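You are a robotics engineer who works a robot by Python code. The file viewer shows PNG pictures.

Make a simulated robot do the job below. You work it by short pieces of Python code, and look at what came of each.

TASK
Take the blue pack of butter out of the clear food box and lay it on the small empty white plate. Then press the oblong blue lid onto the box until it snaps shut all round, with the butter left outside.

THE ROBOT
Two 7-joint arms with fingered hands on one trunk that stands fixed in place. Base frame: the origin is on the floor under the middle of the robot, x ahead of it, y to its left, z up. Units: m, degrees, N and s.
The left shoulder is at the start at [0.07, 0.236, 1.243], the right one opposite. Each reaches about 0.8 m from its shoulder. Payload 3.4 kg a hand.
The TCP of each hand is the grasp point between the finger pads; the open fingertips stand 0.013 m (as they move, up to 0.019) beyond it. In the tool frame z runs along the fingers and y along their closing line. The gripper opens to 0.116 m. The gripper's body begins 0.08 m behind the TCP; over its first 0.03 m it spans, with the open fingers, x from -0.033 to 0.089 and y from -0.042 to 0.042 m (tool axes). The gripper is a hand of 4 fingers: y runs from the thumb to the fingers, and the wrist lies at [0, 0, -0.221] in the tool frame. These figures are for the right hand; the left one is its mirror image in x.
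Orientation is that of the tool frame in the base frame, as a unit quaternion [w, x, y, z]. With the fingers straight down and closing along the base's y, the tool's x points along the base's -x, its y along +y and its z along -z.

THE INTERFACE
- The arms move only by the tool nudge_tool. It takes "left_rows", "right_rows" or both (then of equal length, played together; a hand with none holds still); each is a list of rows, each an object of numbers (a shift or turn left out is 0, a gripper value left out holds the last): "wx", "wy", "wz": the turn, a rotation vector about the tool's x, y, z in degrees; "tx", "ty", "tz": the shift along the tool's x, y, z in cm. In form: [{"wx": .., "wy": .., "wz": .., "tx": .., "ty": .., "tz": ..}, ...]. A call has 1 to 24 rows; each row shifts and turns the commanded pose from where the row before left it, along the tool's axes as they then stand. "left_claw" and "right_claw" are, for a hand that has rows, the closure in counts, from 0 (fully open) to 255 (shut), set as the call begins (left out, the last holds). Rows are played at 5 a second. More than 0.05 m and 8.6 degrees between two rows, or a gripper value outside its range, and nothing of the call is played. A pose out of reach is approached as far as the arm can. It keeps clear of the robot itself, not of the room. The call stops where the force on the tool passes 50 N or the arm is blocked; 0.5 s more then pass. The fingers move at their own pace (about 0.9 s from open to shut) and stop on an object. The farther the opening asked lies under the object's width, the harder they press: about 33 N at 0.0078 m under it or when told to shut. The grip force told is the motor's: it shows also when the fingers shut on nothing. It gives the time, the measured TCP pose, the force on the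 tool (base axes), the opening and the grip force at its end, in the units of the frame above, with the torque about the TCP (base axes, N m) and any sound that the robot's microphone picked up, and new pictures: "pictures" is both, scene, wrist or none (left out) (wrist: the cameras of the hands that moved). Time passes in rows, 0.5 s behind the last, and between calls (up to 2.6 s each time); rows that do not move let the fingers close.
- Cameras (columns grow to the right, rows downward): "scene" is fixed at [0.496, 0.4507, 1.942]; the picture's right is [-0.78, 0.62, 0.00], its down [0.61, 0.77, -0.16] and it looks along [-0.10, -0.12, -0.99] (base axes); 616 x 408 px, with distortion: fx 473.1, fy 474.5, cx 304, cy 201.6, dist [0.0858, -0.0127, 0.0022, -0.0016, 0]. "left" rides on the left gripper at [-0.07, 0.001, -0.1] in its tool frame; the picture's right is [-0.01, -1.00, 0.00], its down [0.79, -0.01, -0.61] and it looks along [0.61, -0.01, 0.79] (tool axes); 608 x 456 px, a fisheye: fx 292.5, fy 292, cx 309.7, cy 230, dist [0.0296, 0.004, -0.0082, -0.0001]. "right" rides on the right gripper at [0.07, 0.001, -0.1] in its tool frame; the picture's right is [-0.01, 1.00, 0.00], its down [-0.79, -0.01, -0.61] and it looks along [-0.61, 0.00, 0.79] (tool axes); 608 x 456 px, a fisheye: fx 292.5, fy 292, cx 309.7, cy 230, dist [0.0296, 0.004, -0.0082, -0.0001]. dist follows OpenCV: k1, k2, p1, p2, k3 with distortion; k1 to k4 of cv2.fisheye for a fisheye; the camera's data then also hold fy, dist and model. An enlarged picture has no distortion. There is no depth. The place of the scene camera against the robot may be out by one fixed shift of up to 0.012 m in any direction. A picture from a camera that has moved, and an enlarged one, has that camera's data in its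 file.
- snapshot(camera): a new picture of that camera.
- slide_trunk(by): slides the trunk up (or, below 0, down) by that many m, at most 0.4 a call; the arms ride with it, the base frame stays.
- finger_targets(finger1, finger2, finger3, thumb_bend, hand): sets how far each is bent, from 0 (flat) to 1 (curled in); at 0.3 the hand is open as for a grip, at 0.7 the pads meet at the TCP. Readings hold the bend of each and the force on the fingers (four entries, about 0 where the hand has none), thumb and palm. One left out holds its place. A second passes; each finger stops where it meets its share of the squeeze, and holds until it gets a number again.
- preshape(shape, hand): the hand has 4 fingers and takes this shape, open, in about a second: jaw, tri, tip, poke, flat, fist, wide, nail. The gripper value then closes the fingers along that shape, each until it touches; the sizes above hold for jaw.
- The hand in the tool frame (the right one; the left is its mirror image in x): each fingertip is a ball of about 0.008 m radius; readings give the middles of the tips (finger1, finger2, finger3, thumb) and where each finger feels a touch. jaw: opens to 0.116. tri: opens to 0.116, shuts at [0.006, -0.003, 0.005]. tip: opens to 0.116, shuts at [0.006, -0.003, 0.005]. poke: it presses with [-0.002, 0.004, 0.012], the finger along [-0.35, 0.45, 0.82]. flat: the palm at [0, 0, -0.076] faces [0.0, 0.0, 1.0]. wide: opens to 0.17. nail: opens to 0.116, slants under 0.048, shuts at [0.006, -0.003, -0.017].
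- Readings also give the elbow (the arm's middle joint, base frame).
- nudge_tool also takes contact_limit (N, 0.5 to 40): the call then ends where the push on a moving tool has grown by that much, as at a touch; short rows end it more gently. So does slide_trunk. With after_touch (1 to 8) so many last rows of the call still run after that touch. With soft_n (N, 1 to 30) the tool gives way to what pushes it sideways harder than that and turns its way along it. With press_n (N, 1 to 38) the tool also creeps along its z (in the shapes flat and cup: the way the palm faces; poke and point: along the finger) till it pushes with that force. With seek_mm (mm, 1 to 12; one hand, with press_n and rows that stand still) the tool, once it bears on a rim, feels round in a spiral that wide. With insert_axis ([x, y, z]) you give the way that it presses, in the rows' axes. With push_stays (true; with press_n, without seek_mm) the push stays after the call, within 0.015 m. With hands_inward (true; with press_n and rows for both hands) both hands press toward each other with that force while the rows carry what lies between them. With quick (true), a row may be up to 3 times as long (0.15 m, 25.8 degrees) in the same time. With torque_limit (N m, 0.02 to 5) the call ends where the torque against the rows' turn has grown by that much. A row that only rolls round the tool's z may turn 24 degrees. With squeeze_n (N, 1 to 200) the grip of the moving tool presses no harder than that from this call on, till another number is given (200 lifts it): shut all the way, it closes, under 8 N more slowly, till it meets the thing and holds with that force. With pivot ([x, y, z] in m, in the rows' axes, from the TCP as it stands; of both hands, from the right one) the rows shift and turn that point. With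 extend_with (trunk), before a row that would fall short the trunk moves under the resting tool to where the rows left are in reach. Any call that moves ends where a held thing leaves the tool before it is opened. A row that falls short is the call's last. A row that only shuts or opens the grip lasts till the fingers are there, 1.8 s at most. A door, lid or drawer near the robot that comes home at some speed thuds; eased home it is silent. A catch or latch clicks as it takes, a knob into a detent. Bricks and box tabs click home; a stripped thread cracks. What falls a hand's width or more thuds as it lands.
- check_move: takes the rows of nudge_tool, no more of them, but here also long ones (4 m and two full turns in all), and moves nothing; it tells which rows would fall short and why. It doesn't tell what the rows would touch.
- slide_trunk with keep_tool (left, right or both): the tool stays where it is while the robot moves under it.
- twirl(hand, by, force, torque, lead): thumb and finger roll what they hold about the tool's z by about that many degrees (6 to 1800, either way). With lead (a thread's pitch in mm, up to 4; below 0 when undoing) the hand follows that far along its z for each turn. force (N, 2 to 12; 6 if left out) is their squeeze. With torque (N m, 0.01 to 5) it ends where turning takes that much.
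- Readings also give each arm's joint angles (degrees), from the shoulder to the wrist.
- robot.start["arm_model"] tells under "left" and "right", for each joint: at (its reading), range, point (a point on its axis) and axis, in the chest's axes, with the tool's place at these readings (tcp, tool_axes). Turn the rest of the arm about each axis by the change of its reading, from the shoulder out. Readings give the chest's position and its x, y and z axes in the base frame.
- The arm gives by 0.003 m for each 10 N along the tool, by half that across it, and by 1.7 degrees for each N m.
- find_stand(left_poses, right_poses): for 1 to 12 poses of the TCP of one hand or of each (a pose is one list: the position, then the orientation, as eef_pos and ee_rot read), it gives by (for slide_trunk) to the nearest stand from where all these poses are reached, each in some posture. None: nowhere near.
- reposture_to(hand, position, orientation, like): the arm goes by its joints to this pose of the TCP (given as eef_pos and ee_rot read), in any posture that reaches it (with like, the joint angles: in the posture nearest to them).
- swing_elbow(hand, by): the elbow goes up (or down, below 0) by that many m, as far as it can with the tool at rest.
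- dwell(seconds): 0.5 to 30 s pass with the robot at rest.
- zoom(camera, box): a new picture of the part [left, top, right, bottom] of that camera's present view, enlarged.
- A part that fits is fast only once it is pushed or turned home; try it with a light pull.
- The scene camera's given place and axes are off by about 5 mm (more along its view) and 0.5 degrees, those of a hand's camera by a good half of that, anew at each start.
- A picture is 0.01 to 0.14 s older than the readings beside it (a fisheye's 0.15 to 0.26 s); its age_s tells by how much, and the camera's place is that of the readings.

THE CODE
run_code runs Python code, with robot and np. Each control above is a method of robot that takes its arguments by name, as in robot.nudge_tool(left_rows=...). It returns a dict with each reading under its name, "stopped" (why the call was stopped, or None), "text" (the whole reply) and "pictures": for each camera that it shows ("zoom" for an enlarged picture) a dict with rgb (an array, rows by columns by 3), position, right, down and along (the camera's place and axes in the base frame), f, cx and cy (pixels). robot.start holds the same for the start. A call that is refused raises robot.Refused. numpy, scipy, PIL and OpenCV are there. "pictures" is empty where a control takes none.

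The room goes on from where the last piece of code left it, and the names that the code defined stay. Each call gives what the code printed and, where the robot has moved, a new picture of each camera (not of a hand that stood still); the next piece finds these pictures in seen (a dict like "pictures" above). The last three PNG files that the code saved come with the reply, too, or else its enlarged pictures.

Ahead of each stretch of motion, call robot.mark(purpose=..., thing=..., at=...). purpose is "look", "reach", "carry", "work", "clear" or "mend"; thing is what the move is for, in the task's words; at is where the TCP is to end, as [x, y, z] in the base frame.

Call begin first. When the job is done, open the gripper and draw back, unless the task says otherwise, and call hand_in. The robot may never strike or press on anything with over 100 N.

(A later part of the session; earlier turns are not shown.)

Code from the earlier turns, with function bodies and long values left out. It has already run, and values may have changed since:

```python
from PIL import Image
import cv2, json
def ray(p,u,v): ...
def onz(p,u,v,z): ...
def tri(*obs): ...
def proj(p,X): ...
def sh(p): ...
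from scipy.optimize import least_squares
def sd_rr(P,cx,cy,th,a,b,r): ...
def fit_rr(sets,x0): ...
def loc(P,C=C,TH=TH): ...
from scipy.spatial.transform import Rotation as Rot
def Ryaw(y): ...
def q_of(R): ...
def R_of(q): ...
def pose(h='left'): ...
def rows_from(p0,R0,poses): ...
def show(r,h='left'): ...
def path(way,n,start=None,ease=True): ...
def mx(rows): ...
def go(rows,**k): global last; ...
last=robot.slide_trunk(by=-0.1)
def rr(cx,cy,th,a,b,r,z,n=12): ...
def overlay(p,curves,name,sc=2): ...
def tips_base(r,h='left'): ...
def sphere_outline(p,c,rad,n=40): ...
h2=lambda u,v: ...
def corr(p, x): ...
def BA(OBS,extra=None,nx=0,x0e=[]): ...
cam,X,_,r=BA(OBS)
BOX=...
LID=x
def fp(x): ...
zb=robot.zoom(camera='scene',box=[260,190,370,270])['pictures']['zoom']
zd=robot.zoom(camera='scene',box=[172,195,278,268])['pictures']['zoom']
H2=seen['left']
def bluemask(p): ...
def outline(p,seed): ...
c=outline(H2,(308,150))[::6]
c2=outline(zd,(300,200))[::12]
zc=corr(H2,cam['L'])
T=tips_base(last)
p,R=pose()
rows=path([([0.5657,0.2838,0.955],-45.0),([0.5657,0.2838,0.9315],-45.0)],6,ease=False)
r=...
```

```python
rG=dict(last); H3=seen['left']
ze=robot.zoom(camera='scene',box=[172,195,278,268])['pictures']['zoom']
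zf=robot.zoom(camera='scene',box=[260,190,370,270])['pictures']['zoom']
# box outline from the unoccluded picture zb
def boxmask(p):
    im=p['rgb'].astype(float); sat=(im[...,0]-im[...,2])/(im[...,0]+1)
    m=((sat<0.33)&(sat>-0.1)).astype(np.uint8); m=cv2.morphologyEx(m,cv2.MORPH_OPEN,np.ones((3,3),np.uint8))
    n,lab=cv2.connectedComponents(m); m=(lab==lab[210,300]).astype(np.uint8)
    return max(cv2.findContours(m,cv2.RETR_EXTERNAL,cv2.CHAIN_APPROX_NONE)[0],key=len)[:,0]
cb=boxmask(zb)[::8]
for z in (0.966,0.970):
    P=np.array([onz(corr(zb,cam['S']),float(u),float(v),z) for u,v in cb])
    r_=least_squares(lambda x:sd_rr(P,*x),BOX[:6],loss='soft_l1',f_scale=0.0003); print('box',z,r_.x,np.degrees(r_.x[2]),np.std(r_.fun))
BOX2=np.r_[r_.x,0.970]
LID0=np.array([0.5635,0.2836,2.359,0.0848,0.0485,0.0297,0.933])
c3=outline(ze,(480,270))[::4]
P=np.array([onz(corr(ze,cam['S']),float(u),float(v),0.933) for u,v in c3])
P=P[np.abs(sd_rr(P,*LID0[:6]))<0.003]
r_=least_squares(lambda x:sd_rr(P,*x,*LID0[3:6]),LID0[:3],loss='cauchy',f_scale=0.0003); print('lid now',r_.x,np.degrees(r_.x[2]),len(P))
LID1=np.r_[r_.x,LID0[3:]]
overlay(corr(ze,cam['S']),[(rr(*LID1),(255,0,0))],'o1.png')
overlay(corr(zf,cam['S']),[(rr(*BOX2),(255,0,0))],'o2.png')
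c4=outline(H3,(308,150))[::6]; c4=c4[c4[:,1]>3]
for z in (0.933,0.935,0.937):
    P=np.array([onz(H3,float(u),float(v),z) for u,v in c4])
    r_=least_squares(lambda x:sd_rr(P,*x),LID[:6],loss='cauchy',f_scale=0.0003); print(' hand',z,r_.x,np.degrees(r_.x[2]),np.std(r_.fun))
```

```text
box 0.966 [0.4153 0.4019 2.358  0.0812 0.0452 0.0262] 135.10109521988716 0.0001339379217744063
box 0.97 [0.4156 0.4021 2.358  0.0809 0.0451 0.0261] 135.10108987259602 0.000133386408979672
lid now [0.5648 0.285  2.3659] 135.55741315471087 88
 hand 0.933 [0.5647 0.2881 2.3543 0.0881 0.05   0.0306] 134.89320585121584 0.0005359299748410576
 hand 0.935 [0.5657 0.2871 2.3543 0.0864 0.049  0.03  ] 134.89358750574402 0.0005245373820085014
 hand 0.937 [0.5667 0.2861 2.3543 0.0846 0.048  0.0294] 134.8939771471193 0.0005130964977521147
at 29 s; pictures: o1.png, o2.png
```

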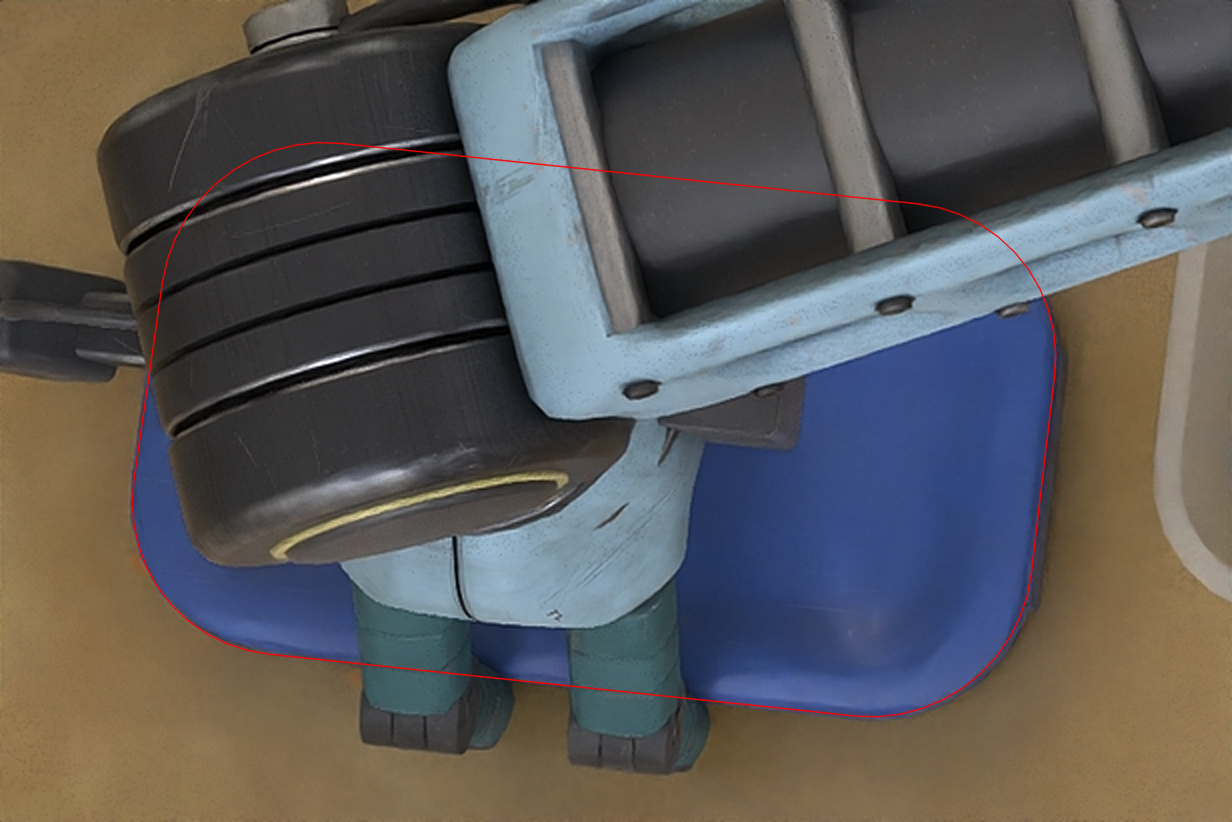

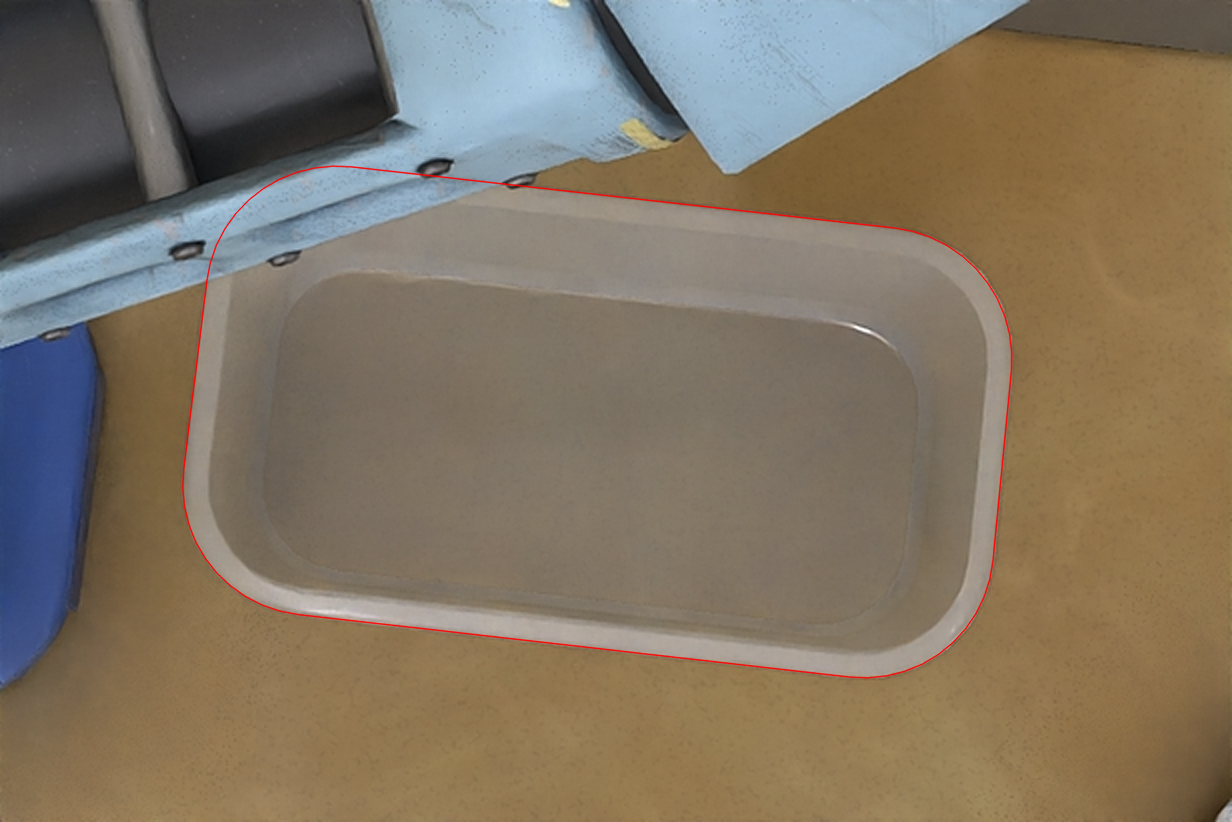

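```python
robot.mark(purpose='carry',thing='oblong blue lid',at=[0.4168,0.4029,0.972])
rows=path([([0.5645,0.2867,0.975],-44.95),([0.548,0.2997,1.008],-45),([0.48,0.353,1.018],-45),([0.428,0.394,1.01],-45.1),([0.4168,0.4029,0.998],-45.1)],16); print(mx(rows))
r=go(rows)
print(r['left_fingertips'],r.get('left_touch'))
```

```text
(np.float64(2.3340205253808786), np.float64(0.05496721862336848))
t 32.4 stopped None | pos [0.4168, 0.4019, 0.9978] rot [ -0.12   0.   -44.92] F [0.2, 0.8, -0.1] T [0.01, 0.02, 0.01] gap 0.093 grip 13.5 ff [12.8, 13.1, 12.4, 0.0, 13.5, 0.0]
   > left joints allow a turn about the tool's z of: [60.0, -300.0]
[[-0.0193, 0.0541, 0.0049], [0.0186, 0.0534, 0.0045], [0.0193, -0.0539, 0.0055], [-0.0187, -0.0536, 0.0049]] [[-0.0189, 0.0495, 0.0011], [0.0191, 0.0488, 0.0015], [0.0193, -0.0496, 0.0011], [-0.0189, -0.0486, 0.0012]]
at 32 s; pictures: scene, left
```

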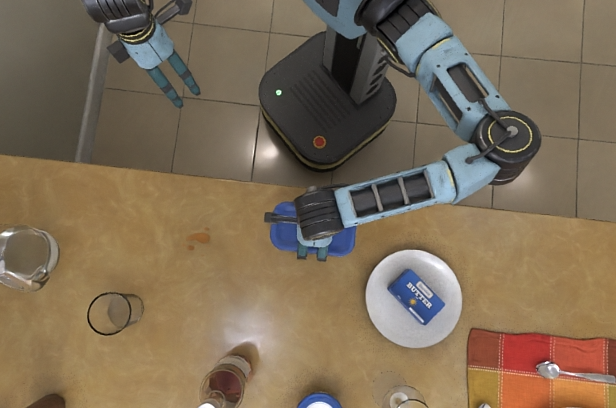

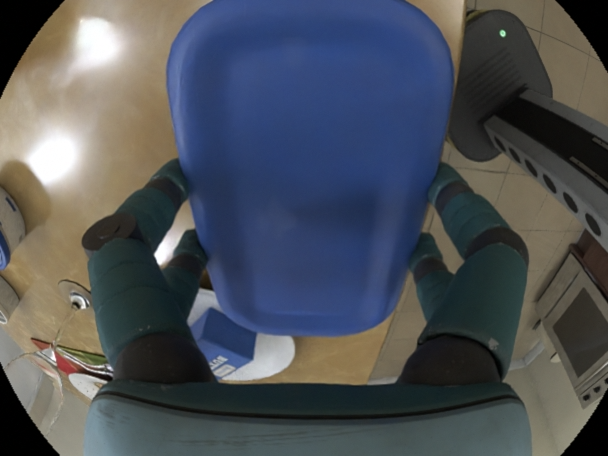

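```python
zg=robot.zoom(camera='scene',box=[260,190,370,270])['pictures']['zoom']
zl=0.933+last['left_eef_pos'][2]-0.9321
G=corr(zg,cam['S'])
m=bluemask(zg); cs=cv2.findContours(m,cv2.RETR_EXTERNAL,cv2.CHAIN_APPROX_NONE)[0]; c3=np.vstack([c[:,0] for c in cs if len(c)>60])[::3]
P=np.array([onz(G,float(u),float(v),zl) for u,v in c3])
L0=np.r_[BOX2[:3],LID0[3:6]]
P=P[np.abs(sd_rr(P,*L0))<0.003]
r_=least_squares(lambda x:sd_rr(P,*x,*LID0[3:6]),L0[:3],loss='cauchy',f_scale=0.0003); print('lid now',r_.x,np.degrees(r_.x[2]),len(P),'box',BOX2[:3])
overlay(G,[(rr(*r_.x,*LID0[3:6],zl),(255,0,0)),(rr(*BOX2[:6],zl),(0,255,0))],'o1.png')
zq=robot.zoom(camera='right',box=[530,60,608,180])['pictures']['zoom']
Image.fromarray(zq['rgb']).resize((1216,1216),Image.BICUBIC).save('o2.png')
```

```text
lid now [0.4151 0.4005 2.3606] 135.2534422906572 270 box [0.4156 0.4021 2.358 ]
at 32 s; pictures: o1.png, o2.png
```

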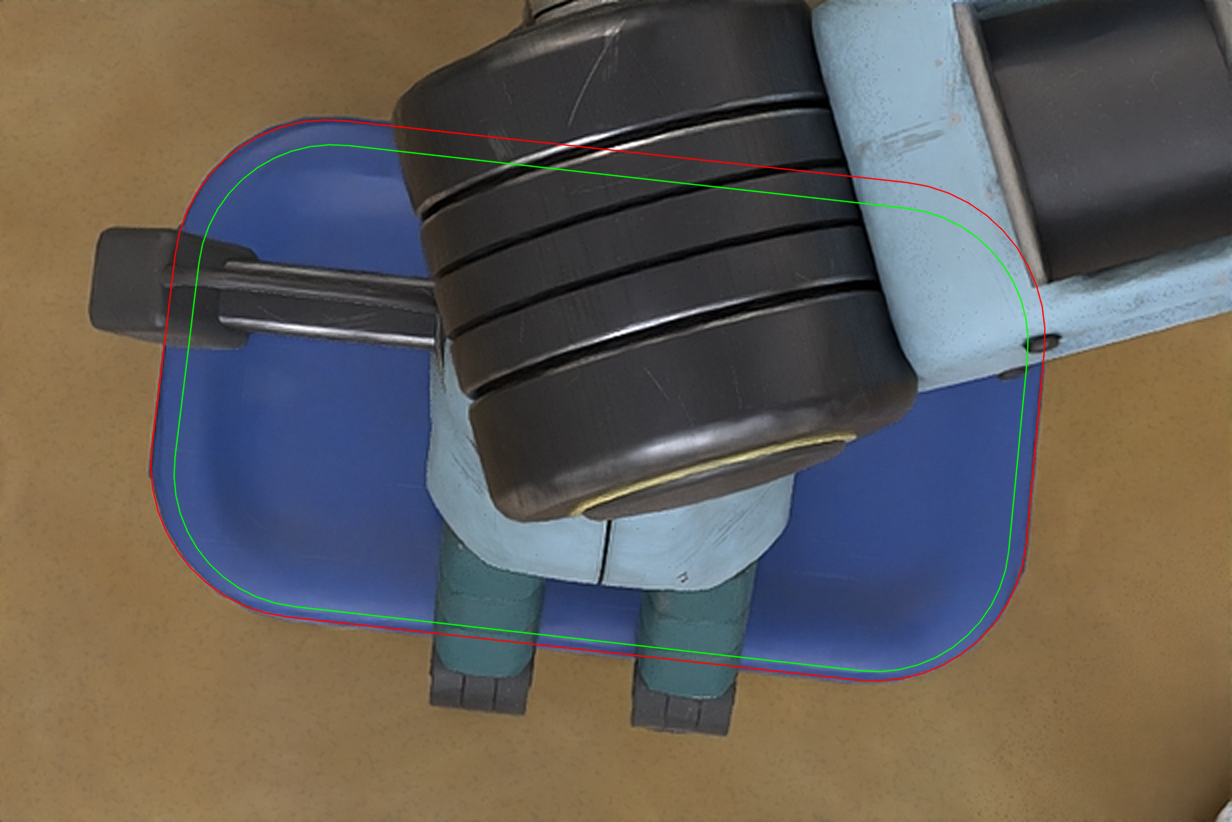

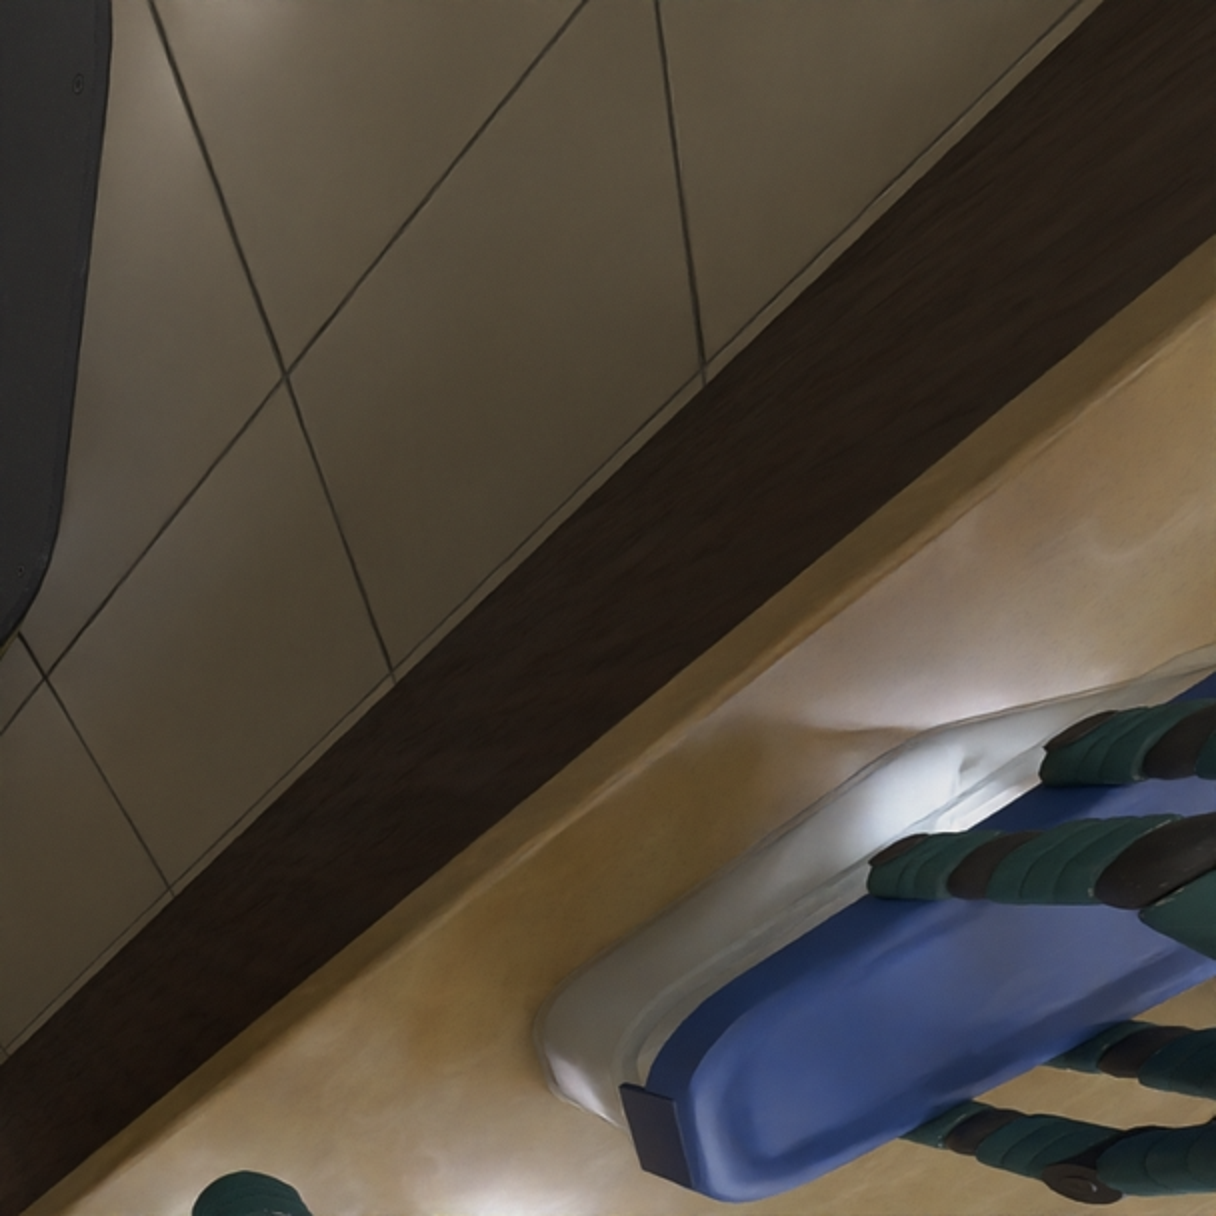

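```python
robot.mark(purpose='carry',thing='oblong blue lid',at=[0.4172,0.4033,0.972])
p,R=pose()
Rt=Ryaw(-45.0)
rows=rows_from(p,R,[([0.4171,0.4030,0.9945],Rt),([0.4172,0.4033,0.991],Rt)]+[([0.4172,0.4033,z],Rt) for z in np.arange(0.988,0.9655,-0.0025)])
r=go(rows,contact_limit=5)
print(r['left_fingertips'],r.get('left_touch'))
zq=robot.zoom(camera='right',box=[530,60,608,180])['pictures']['zoom']
Image.fromarray(zq['rgb'][300:,200:]).resize((1224,924),Image.BICUBIC).save('o2.png')
```

```text
t 35.4 stopped stopped in row 11 (left hand): the force on the tool changed by as much as was asked; the commanded pose now lies on the row's line, as far along as the tool got | pos [0.4162, 0.403, 0.9721] rot [  0.     0.12 -44.92] F [-1.4, 0.0, 0.6] T [0.04, 0.01, 0.01] gap 0.0929 grip 13.5 ff [12.7, 13.1, 12.5, 0.0, 13.9, 0.0]
   > left joints allow a turn about the tool's z of: [60.0, -300.0]
   > stopped in row 11 (left hand): the force on the tool changed by as much as was asked; the commanded pose now lies on the row's line, as far along as the tool got
[[-0.0193, 0.0541, 0.0049], [0.0186, 0.0534, 0.0045], [0.0193, -0.0539, 0.0055], [-0.0187, -0.0536, 0.0049]] [[-0.0185, 0.049, 0.0009], [0.0187, 0.049, 0.0008], [0.0193, -0.0491, 0.001], [-0.0187, -0.0494, 0.0013]]
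at 35 s; pictures: scene, left, o2.png
```

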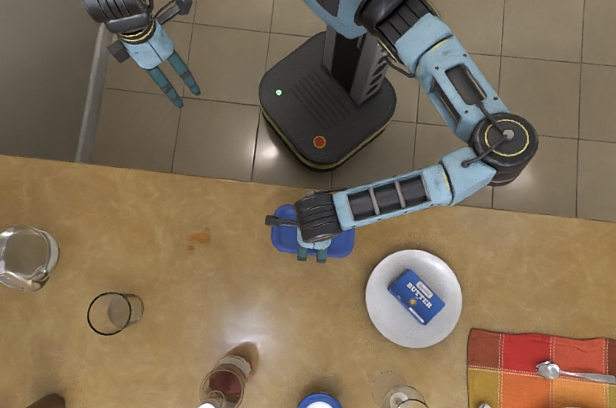

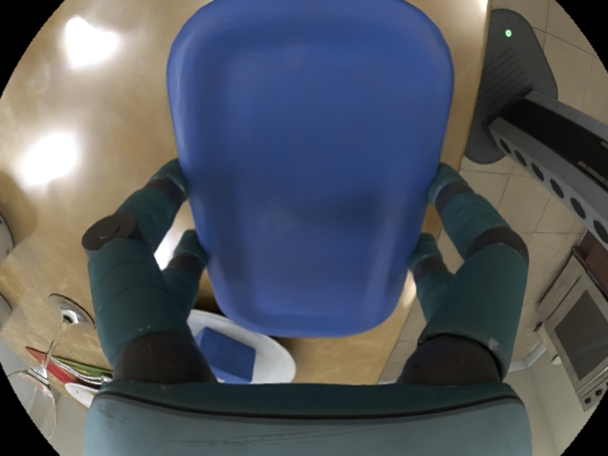

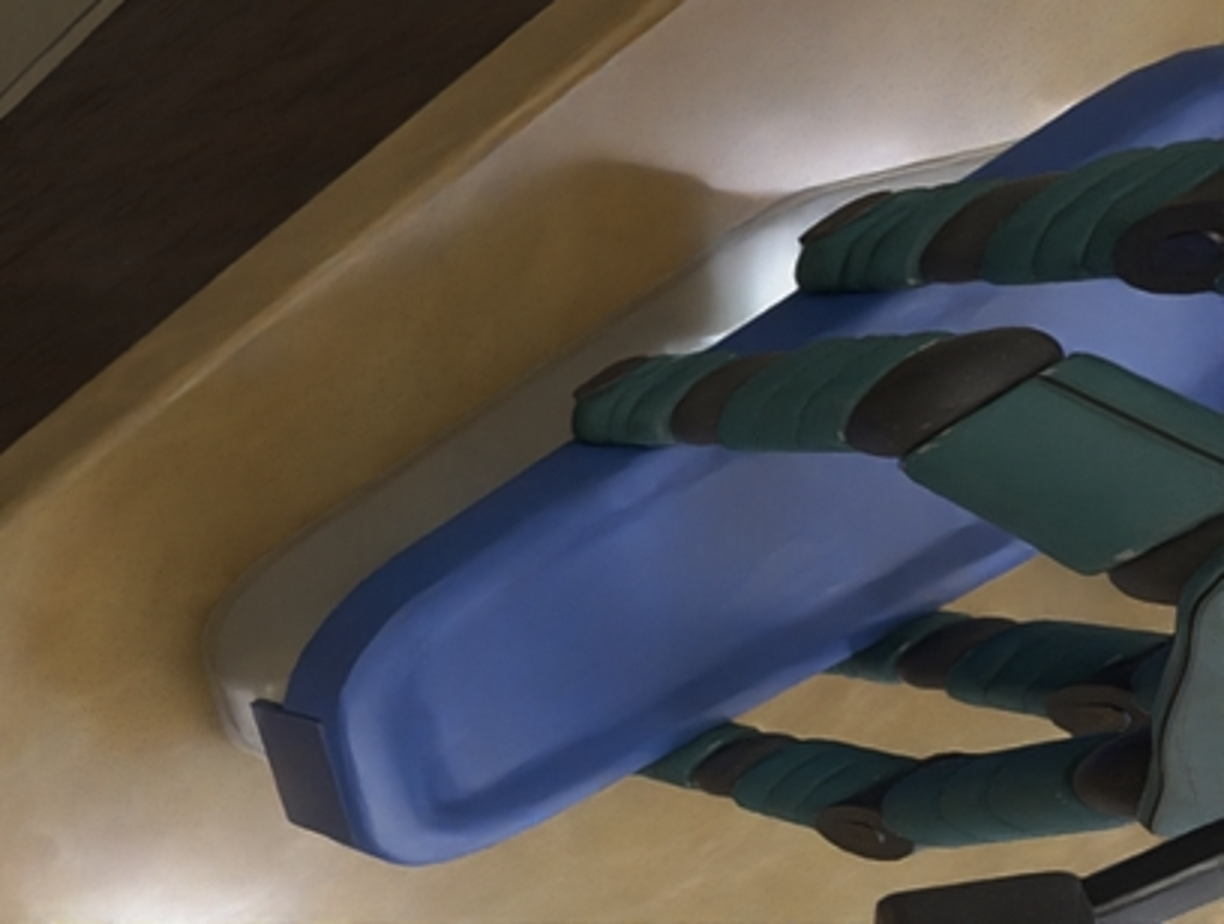

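```python
robot.mark(purpose='work',thing='oblong blue lid',at=[0.4165,0.403,0.968])
zq0=zq
r=go([{}]*9,press_n=28,squeeze_n=26,left_claw=255)
print(r['left_fingertips'],r.get('left_touch'))
print([k for k in r if not k.startswith(('left_','right_'))])
zq=robot.zoom(camera='right',box=[530,60,608,180])['pictures']['zoom']
Image.fromarray(zq['rgb'][300:,200:]).resize((1224,924),Image.BICUBIC).save('o2.png')
```

```text
t 37.4 stopped None | pos [0.4175, 0.4009, 0.9713] rot [  0.12  -0.35 -45.03] F [0.1, 3.7, 26.5] T [-0.08, 0.19, 0.05] gap 0.0911 grip 26.1 ff [26.8, 26.3, 24.1, 0.0, 26.3, 0.0]
   > left joints allow a turn about the tool's z of: [60.0, -300.0]
   > heard: snap
[[-0.0193, 0.0541, 0.0049], [0.0186, 0.0534, 0.0045], [0.0183, -0.0514, 0.0043], [-0.0194, -0.0521, 0.0053]] [[-0.019, 0.0505, -0.0004], [0.0193, 0.0507, 0.0], [0.0193, -0.0478, 0.0001], [-0.0186, -0.048, 0.0011]]
['stopped', 'text', 'time', "left joints allow a turn about the tool's z of", 'trunk travel left (down, up)', 'chest position', 'chest axes', 'heard', 'pictures']
at 37 s; pictures: scene, o2.png
```

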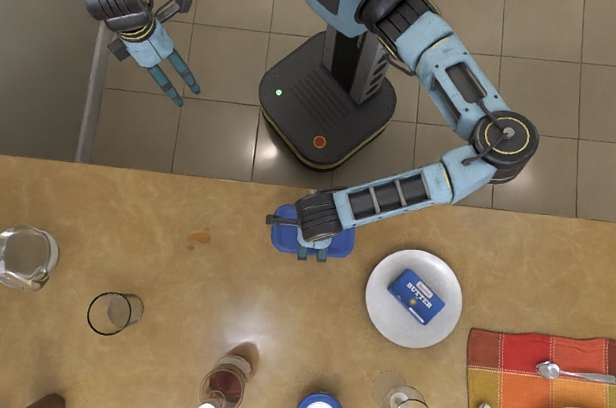

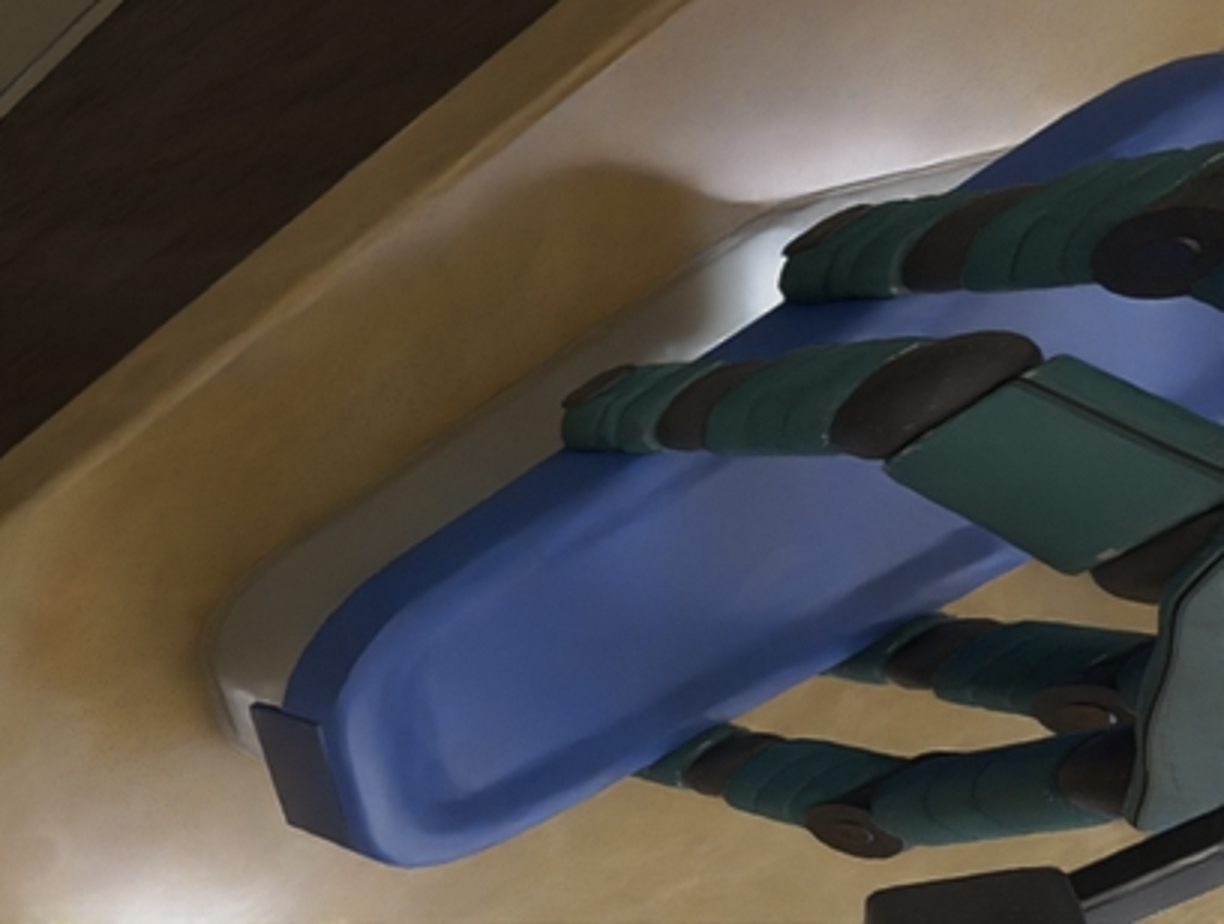

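```python
print(r['heard'])
sn=robot.snapshot(camera='left'); H4=sn['pictures']['left']; print({k:sn[k] for k in sn if k.startswith('left_') and k in('left_eef_pos','left_ft_force','left_ft_torque')})
def sub_outline(p,seed):
    im=p['rgb'].astype(np.float32); f=(im[...,2]-0.5*(im[...,0]+im[...,1])-18)
    f=cv2.GaussianBlur(f,(0,0),0.8); F=cv2.resize(f,None,fx=4,fy=4,interpolation=cv2.INTER_CUBIC)
    m=(F>0).astype(np.uint8); n,lab=cv2.connectedComponents(m); m=(lab==lab[seed[1]*4,seed[0]*4]).astype(np.uint8)
    c=max(cv2.findContours(m,cv2.RETR_EXTERNAL,cv2.CHAIN_APPROX_NONE)[0],key=len)[:,0]; return (c+0.5)/4-0.5
def fit_lid(p,seed,x0,size=(0.0848,0.0484,0.0297),step=20):
    c=sub_outline(p,seed)[::step]; c=c[(c[:,1]>3)&(c[:,0]>3)&(c[:,0]<p['rgb'].shape[1]-4)]
    O,D=zip(*[ray(p,float(u),float(v)) for u,v in c]);O=np.array(O);D=np.array(D)
    def f(x):
        R=Rot.from_euler('ZYX',[x[3],x[4],x[5]]); o=R.inv().apply(O-x[:3]); d=R.inv().apply(D)
        P=o-d*(o[:,2]/d[:,2])[:,None]; return sd_rr(P,0,0,0,*size)
    r=least_squares(f,x0,loss='cauchy',f_scale=0.0002,x_scale=[1,1,1,10,10,10]); return r.x,np.median(np.abs(r.fun))
for n,p,x0 in (('H2',H2,[0.566,0.284,0.936,2.355,0,0]),('H3',H3,[0.566,0.286,0.936,2.355,0,0]),('H4',H4,[0.417,0.403,0.975,2.355,0,0])):
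    x,e=fit_lid(p,(308,150),x0); print(n,x[:3],np.degrees(x[3:]),e)
a=zq0['rgb'][300:,200:];b=zq['rgb'][300:,200:]
Image.fromarray(np.dstack([a[...,0],b[...,0],b[...,0]])).resize((1224,924),Image.BICUBIC).save('o1.png')
Image.fromarray(np.dstack([H3['rgb'][...,2],H4['rgb'][...,2],H4['rgb'][...,2]])).resize((1216,912),Image.BICUBIC).save('o2.png')
```

```text
snap
{}
H2 [0.5664 0.2839 0.9352] [134.6485   0.013    0.4554] 9.726794849895803e-05
H3 [0.5668 0.2863 0.9371] [134.8655  -0.1168   0.5475] 0.0001289840917880463
H4 [0.4175 0.4036 0.9765] [134.6394  -0.4117  -1.4581] 0.00014779032119132882
at 37 s; pictures: o1.png, o2.png
```

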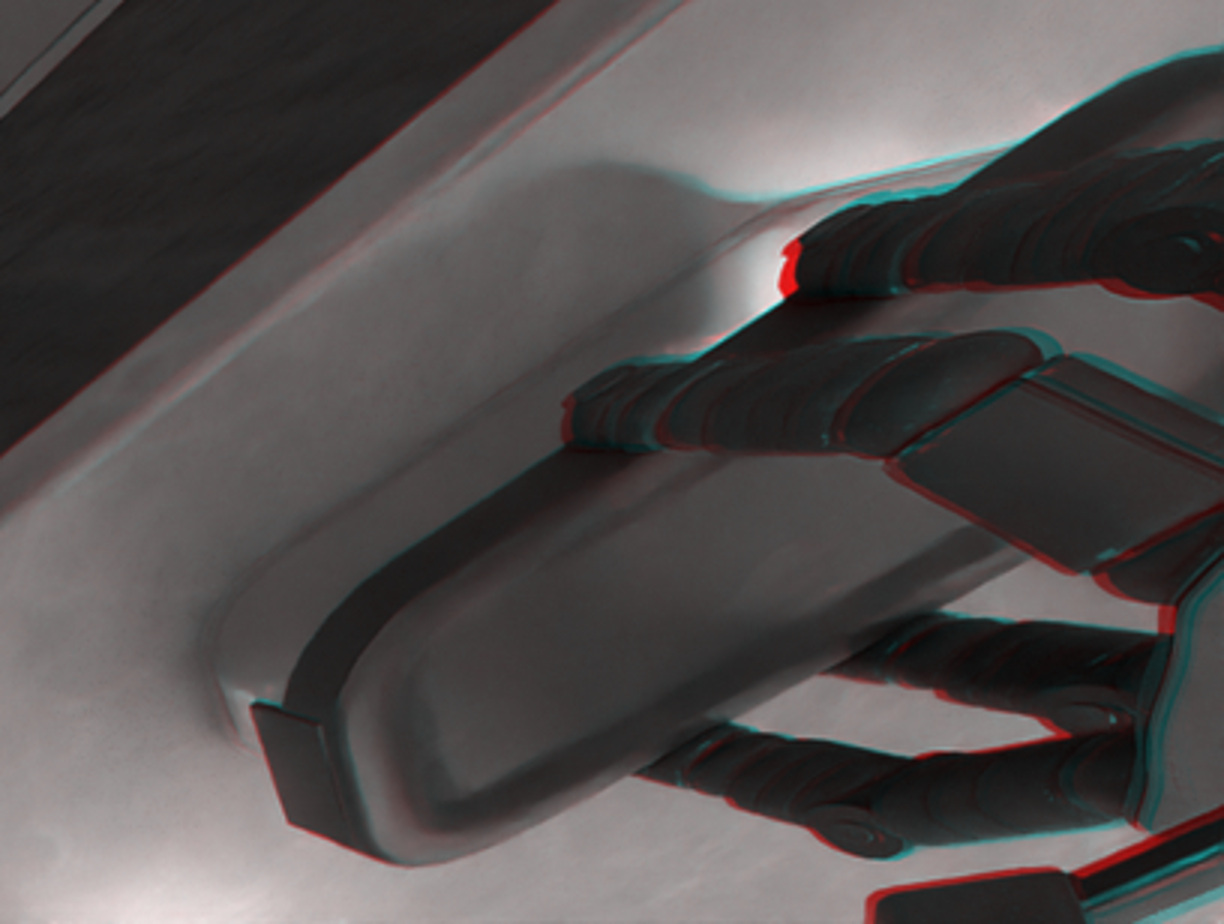

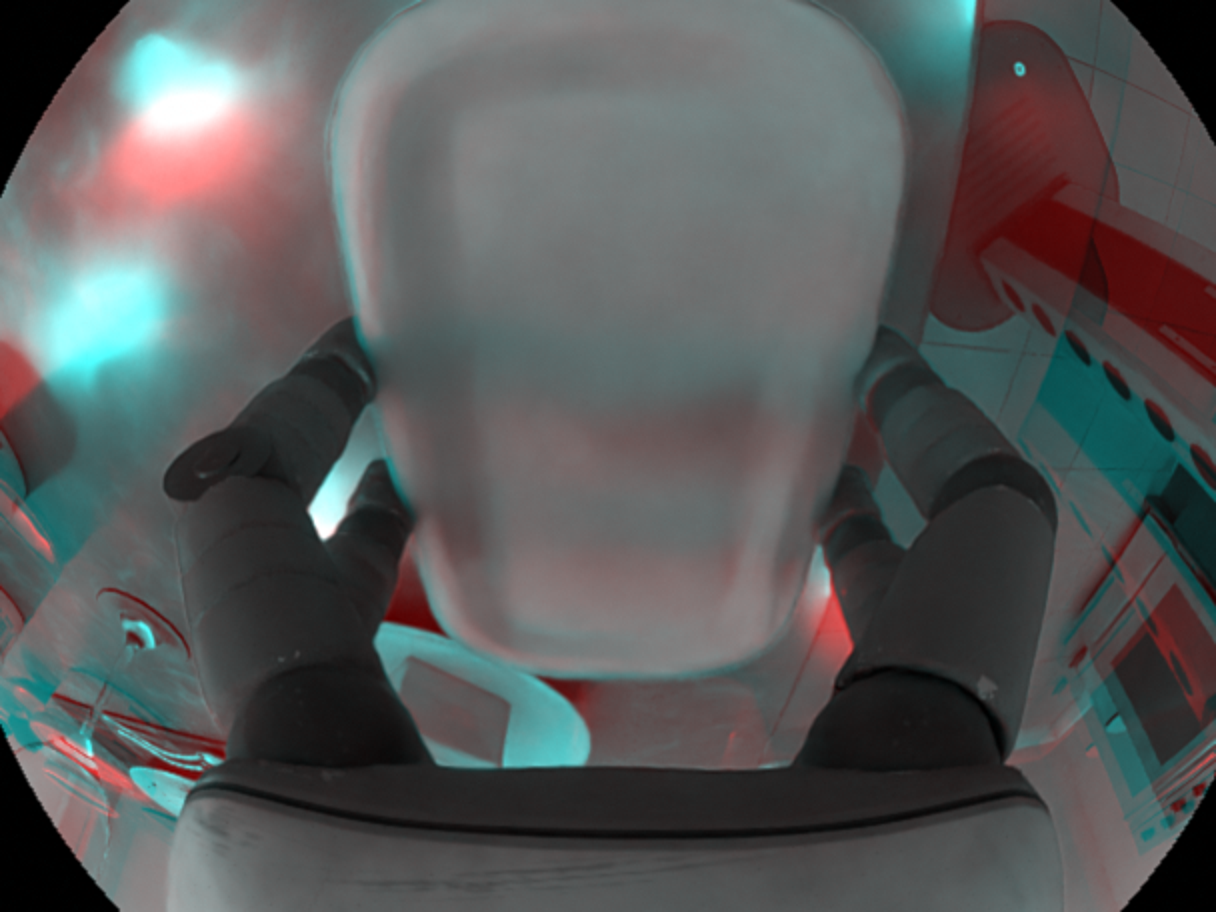

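```python
robot.mark(purpose='work',thing='oblong blue lid',at=[0.417,0.403,0.968])
zq1=zq
r=go([dict(wx=0.5)]*4+[{}]*6,press_n=36,squeeze_n=30,left_claw=255)
print(r['left_fingertips'],r.get('left_touch'),r.get('heard'))
H5=robot.snapshot(camera='left')['pictures']['left']
x,e=fit_lid(H5,(308,150),[0.417,0.403,0.975,2.355,0,0]); print(x[:3],np.degrees(x[3:]),e)
zq=robot.zoom(camera='right',box=[530,60,608,180])['pictures']['zoom']
Image.fromarray(zq['rgb'][300:,200:]).resize((1224,924),Image.BICUBIC).save('o2.png')
```

```text
t 39.5 stopped None | pos [0.4176, 0.4007, 0.9708] rot [ -0.47  -0.24 -45.03] F [-1.1, 3.9, 35.7] T [0.35, -0.2, 0.01] gap 0.091 grip 29.4 ff [29.8, 29.6, 26.9, 0.0, 29.6, 0.1]
   > left joints allow a turn about the tool's z of: [60.0, -300.0]
[[-0.0193, 0.0541, 0.0049], [0.0186, 0.0534, 0.0045], [0.0183, -0.0514, 0.0043], [-0.0194, -0.0521, 0.0053]] [[-0.019, 0.0499, 0.0004], [0.0196, 0.0499, -0.001], [0.0193, -0.0479, 0.0018], [-0.0196, -0.0482, 0.0011]] None
[0.4177 0.4025 0.9763] [134.5111  -0.3378  -1.1166] 0.0001080116853728226
at 40 s; pictures: scene, o2.png
```

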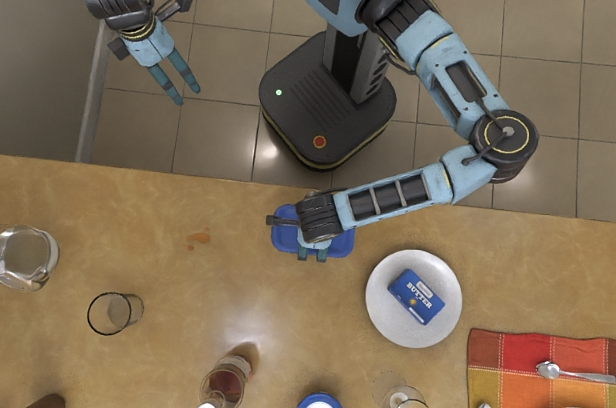

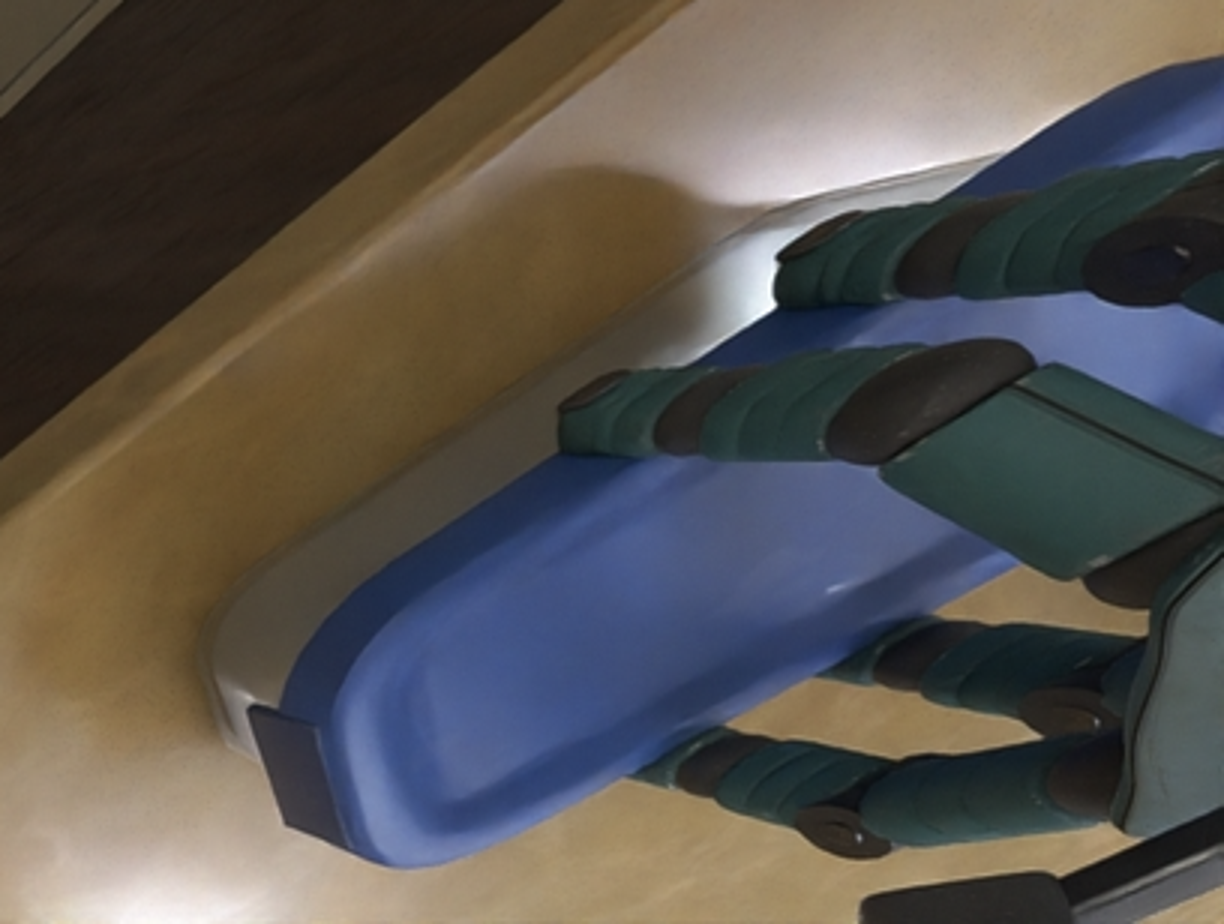

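```python
import os,glob
fs=sorted(glob.glob('*.png')); print(fs)
im=Image.open([f for f in fs if 'left' in f][-3]); print(im.info)
```

```text
['o1.png', 'o2.png', 'o3.png']
Traceback (most recent call last):
  File "code30", line 4, in <module>
    im=Image.open([f for f in fs if 'left' in f][-3]); print(im.info)
                  ~~~~~~~~~~~~~~~~~~~~~~~~~~~~~~^^^^
IndexError: list index out of range
at 40 s; pictures: none, as the robot has not moved
```

```python
robot.mark(purpose='clear',thing='oblong blue lid',at=[0.4172,0.403,1.012])
p,R=pose(); Rt=Ryaw(-45)
rows=[{},{}]+rows_from(p,R,[([0.4174,0.402,0.98],Rt),([0.4172,0.403,0.996],Rt),([0.4172,0.403,1.012],Rt)])
r=go(rows,left_claw=0)
H6=robot.snapshot(camera='left')['pictures']['left']
x,e=fit_lid(H6,(308,150),[0.417,0.403,0.975,2.355,0,0]); print(x[:3],np.degrees(x[3:]),e)
zq2=zq
zq=robot.zoom(camera='right',box=[530,60,608,180])['pictures']['zoom']
Image.fromarray(zq['rgb'][300:,200:]).resize((1224,924),Image.BICUBIC).save('o2.png')
```

```text
t 43.4 stopped None | pos [0.4173, 0.4042, 0.9959] rot [ -1.18   0.59 -44.92] F [1.5, -0.2, -0.8] T [0.02, 0.01, -0.01] gap 0.116 grip 0.0 ff [0.0, 0.0, 0.0, 0.0, 0.0, 0.0]
   > left joints allow a turn about the tool's z of: [60.0, -300.0]
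[0.4206 0.4033 0.9761] [134.6479  -0.1292  -0.735 ] 9.987287183305452e-05
at 43 s; pictures: scene, left, o2.png
```

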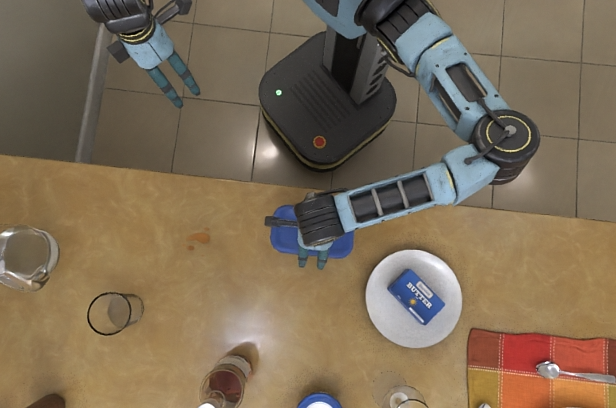

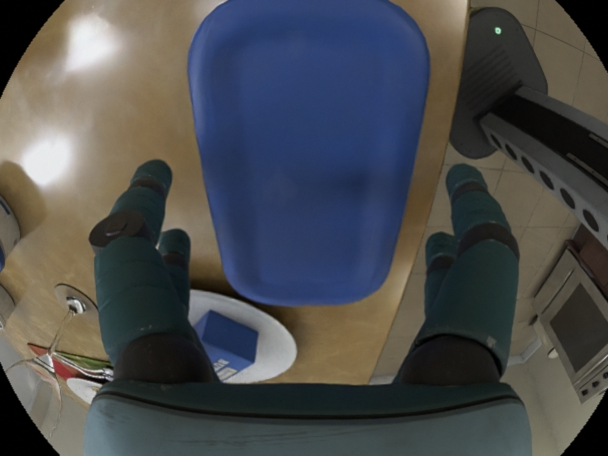

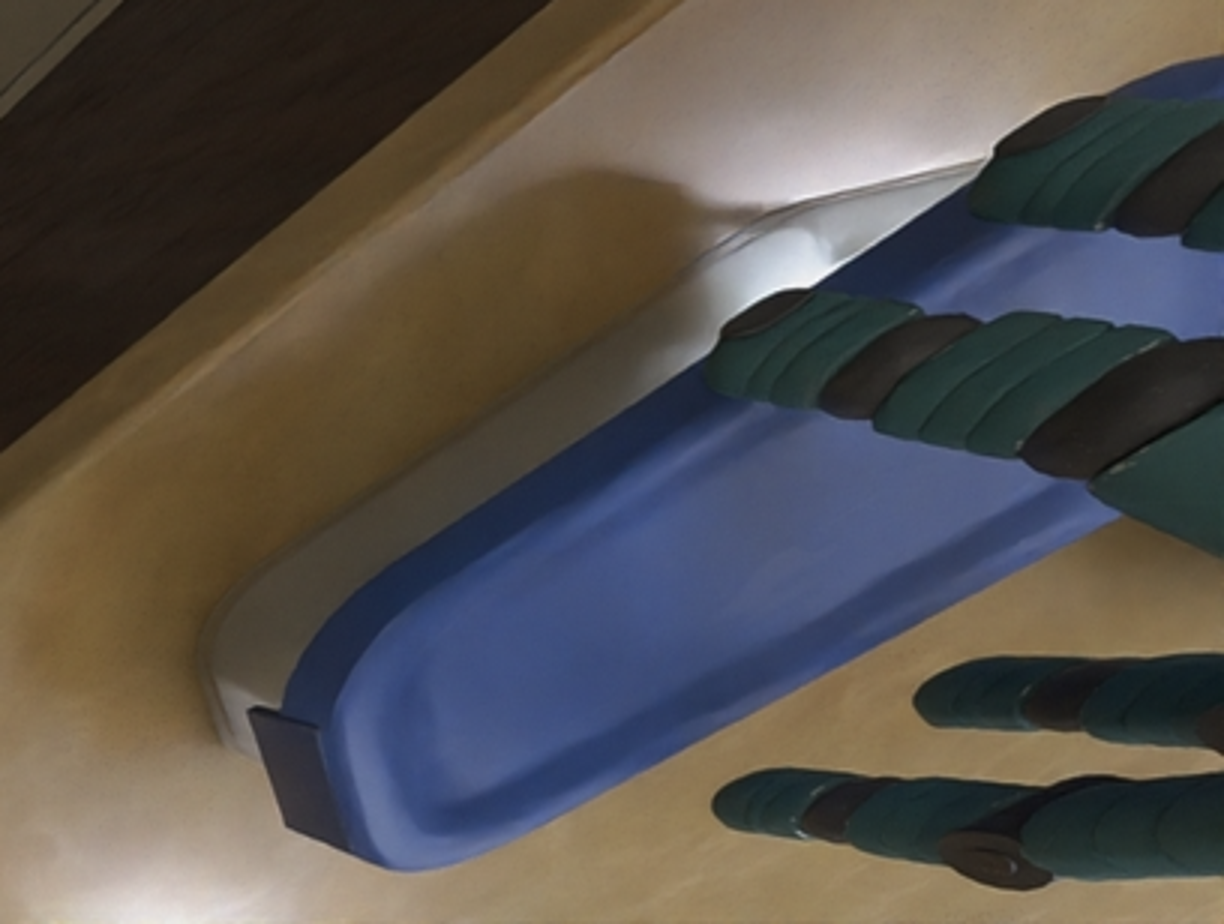

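```python
zz=robot.zoom(camera='left',box=[160,0,460,320])['pictures']['zoom']
print({a:(b if a!='rgb' else b.shape) for a,b in zz.items()})
from scipy.ndimage import map_coordinates, gaussian_filter
def lid_curve(x,size=(0.0848,0.0484,0.0297)):
    P=rr(0,0,0,*size,0.0,n=10); return Rot.from_euler('ZYX',x[3:6]).apply(P)+x[:3]
def dense(P,step=0.003):
    d=np.r_[0,np.cumsum(np.linalg.norm(np.diff(P,axis=0),axis=1))]; t=np.arange(0,d[-1],step)
    return np.stack([np.interp(t,d,P[:,i]) for i in range(3)],1)
def edge_pts(p,x,w=4):
    im=p['rgb'].astype(float); f=gaussian_filter((im[...,2]-im[...,0])/(im.sum(2)+30),0.6)
    uv=proj(p,dense(lid_curve(x))); t=np.gradient(uv,axis=0); n=np.c_[t[:,1],-t[:,0]]; n/=np.linalg.norm(n,axis=1)[:,None]
    n*=np.sign(((uv-uv.mean(0))*n).sum(1))[:,None]
    out=[];S=np.linspace(-w,w,81)
    for a,b in zip(uv,n):
        q=a+S[:,None]*b
        if q.min()<1 or q[:,0].max()>f.shape[1]-2 or q[:,1].max()>f.shape[0]-2: continue
        v=map_coordinates(f,[q[:,1],q[:,0]],order=1); 
        g=map_coordinates(im[...,2]-im[...,0],[q[:,1],q[:,0]],order=1)
        hi,lo=g[:12].mean(),g[-12:].mean()
        if hi-lo<30: continue
        k=np.argmax(g<(hi+lo)/2); out.append(q[k])
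    return np.array(out)
def fit_pts(p,c,x0,size=(0.0848,0.0484,0.0297),free=False):
    O,D=zip(*[ray(p,float(u),float(v)) for u,v in c]);O=np.array(O);D=np.array(D)
    def f(x):
        R=Rot.from_euler('ZYX',x[3:6]); o=R.inv().apply(O-x[:3]); d=R.inv().apply(D)
        P=o-d*(o[:,2]/d[:,2])[:,None]; return sd_rr(P,0,0,0,*size)
    r=least_squares(f,x0,loss='cauchy',f_scale=0.0002,x_scale=[1,1,1,10,10,10]); return r.x,np.median(np.abs(r.fun))
for n,p,x0,w in (('H2',H2,[0.5664,0.2839,0.9352,2.35,0,0],4),('H3',H3,[0.5668,0.2863,0.9371,2.354,0,0],4),('H4',H4,[0.4175,0.4036,0.9765,2.35,0,0],5),('H5',H5,[0.4177,0.4025,0.9763,2.35,0,0],5),('H6',H6,[0.4206,0.4033,0.9761,2.35,0,0],4),('zz',zz,[0.4206,0.4033,0.9761,2.35,0,0],7)):
    x=np.array(x0)
    for i in range(2):
        c=edge_pts(p,x,w); x,e=fit_pts(p,c,x)
    print(n,x[:3],np.degrees(x[3:]),e,len(c))
overlay(zz,[(lid_curve(x),(255,0,0))],'o1.png')
zg2=robot.zoom(camera='scene',box=[260,190,370,270])['pictures']['zoom']
overlay(corr(zg2,cam['S']),[(rr(*BOX2[:3],*LID0[3:6],0.974),(255,0,0))],'o2.png')
a=zq0['rgb'][300:,200:];b=zq['rgb'][300:,200:]
Image.fromarray(np.dstack([a[...,0],b[...,0],b[...,0]])).resize((1224,924),Image.BICUBIC).save('o3.png')
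```

```text
{'position': array([0.4693, 0.3581, 1.0944]), 'right': array([-0.7007, -0.7131,  0.0225]), 'down': array([-0.5571,  0.5664,  0.6072]), 'along': array([-0.4458,  0.413 , -0.7942]), 'f': 420.7, 'cx': 303.1, 'cy': 462.0, 'age_s': 0.179, 'rgb': (608, 608, 3)}
H2 [0.5662 0.2837 0.936 ] [134.6685   0.1632   0.0045] 0.00011041233953033858 151
H3 [0.5667 0.286  0.9375] [134.842   -0.1687   0.0003] 7.944851832440356e-05 122
H4 [0.418  0.404  0.9768] [134.6497  -0.2399   0.2088] 0.00013142035218878523 125
H5 [0.4181 0.4028 0.9765] [134.6057  -0.1461   0.4066] 0.00012836535712935915 125
H6 [0.4207 0.4034 0.9768] [134.7016   0.0527  -0.0635] 8.569950477414767e-05 137
zz [0.4205 0.4034 0.977 ] [134.745    0.01     0.1076] 6.259042734857445e-05 159
at 43 s; pictures: o1.png, o2.png, o3.png
```

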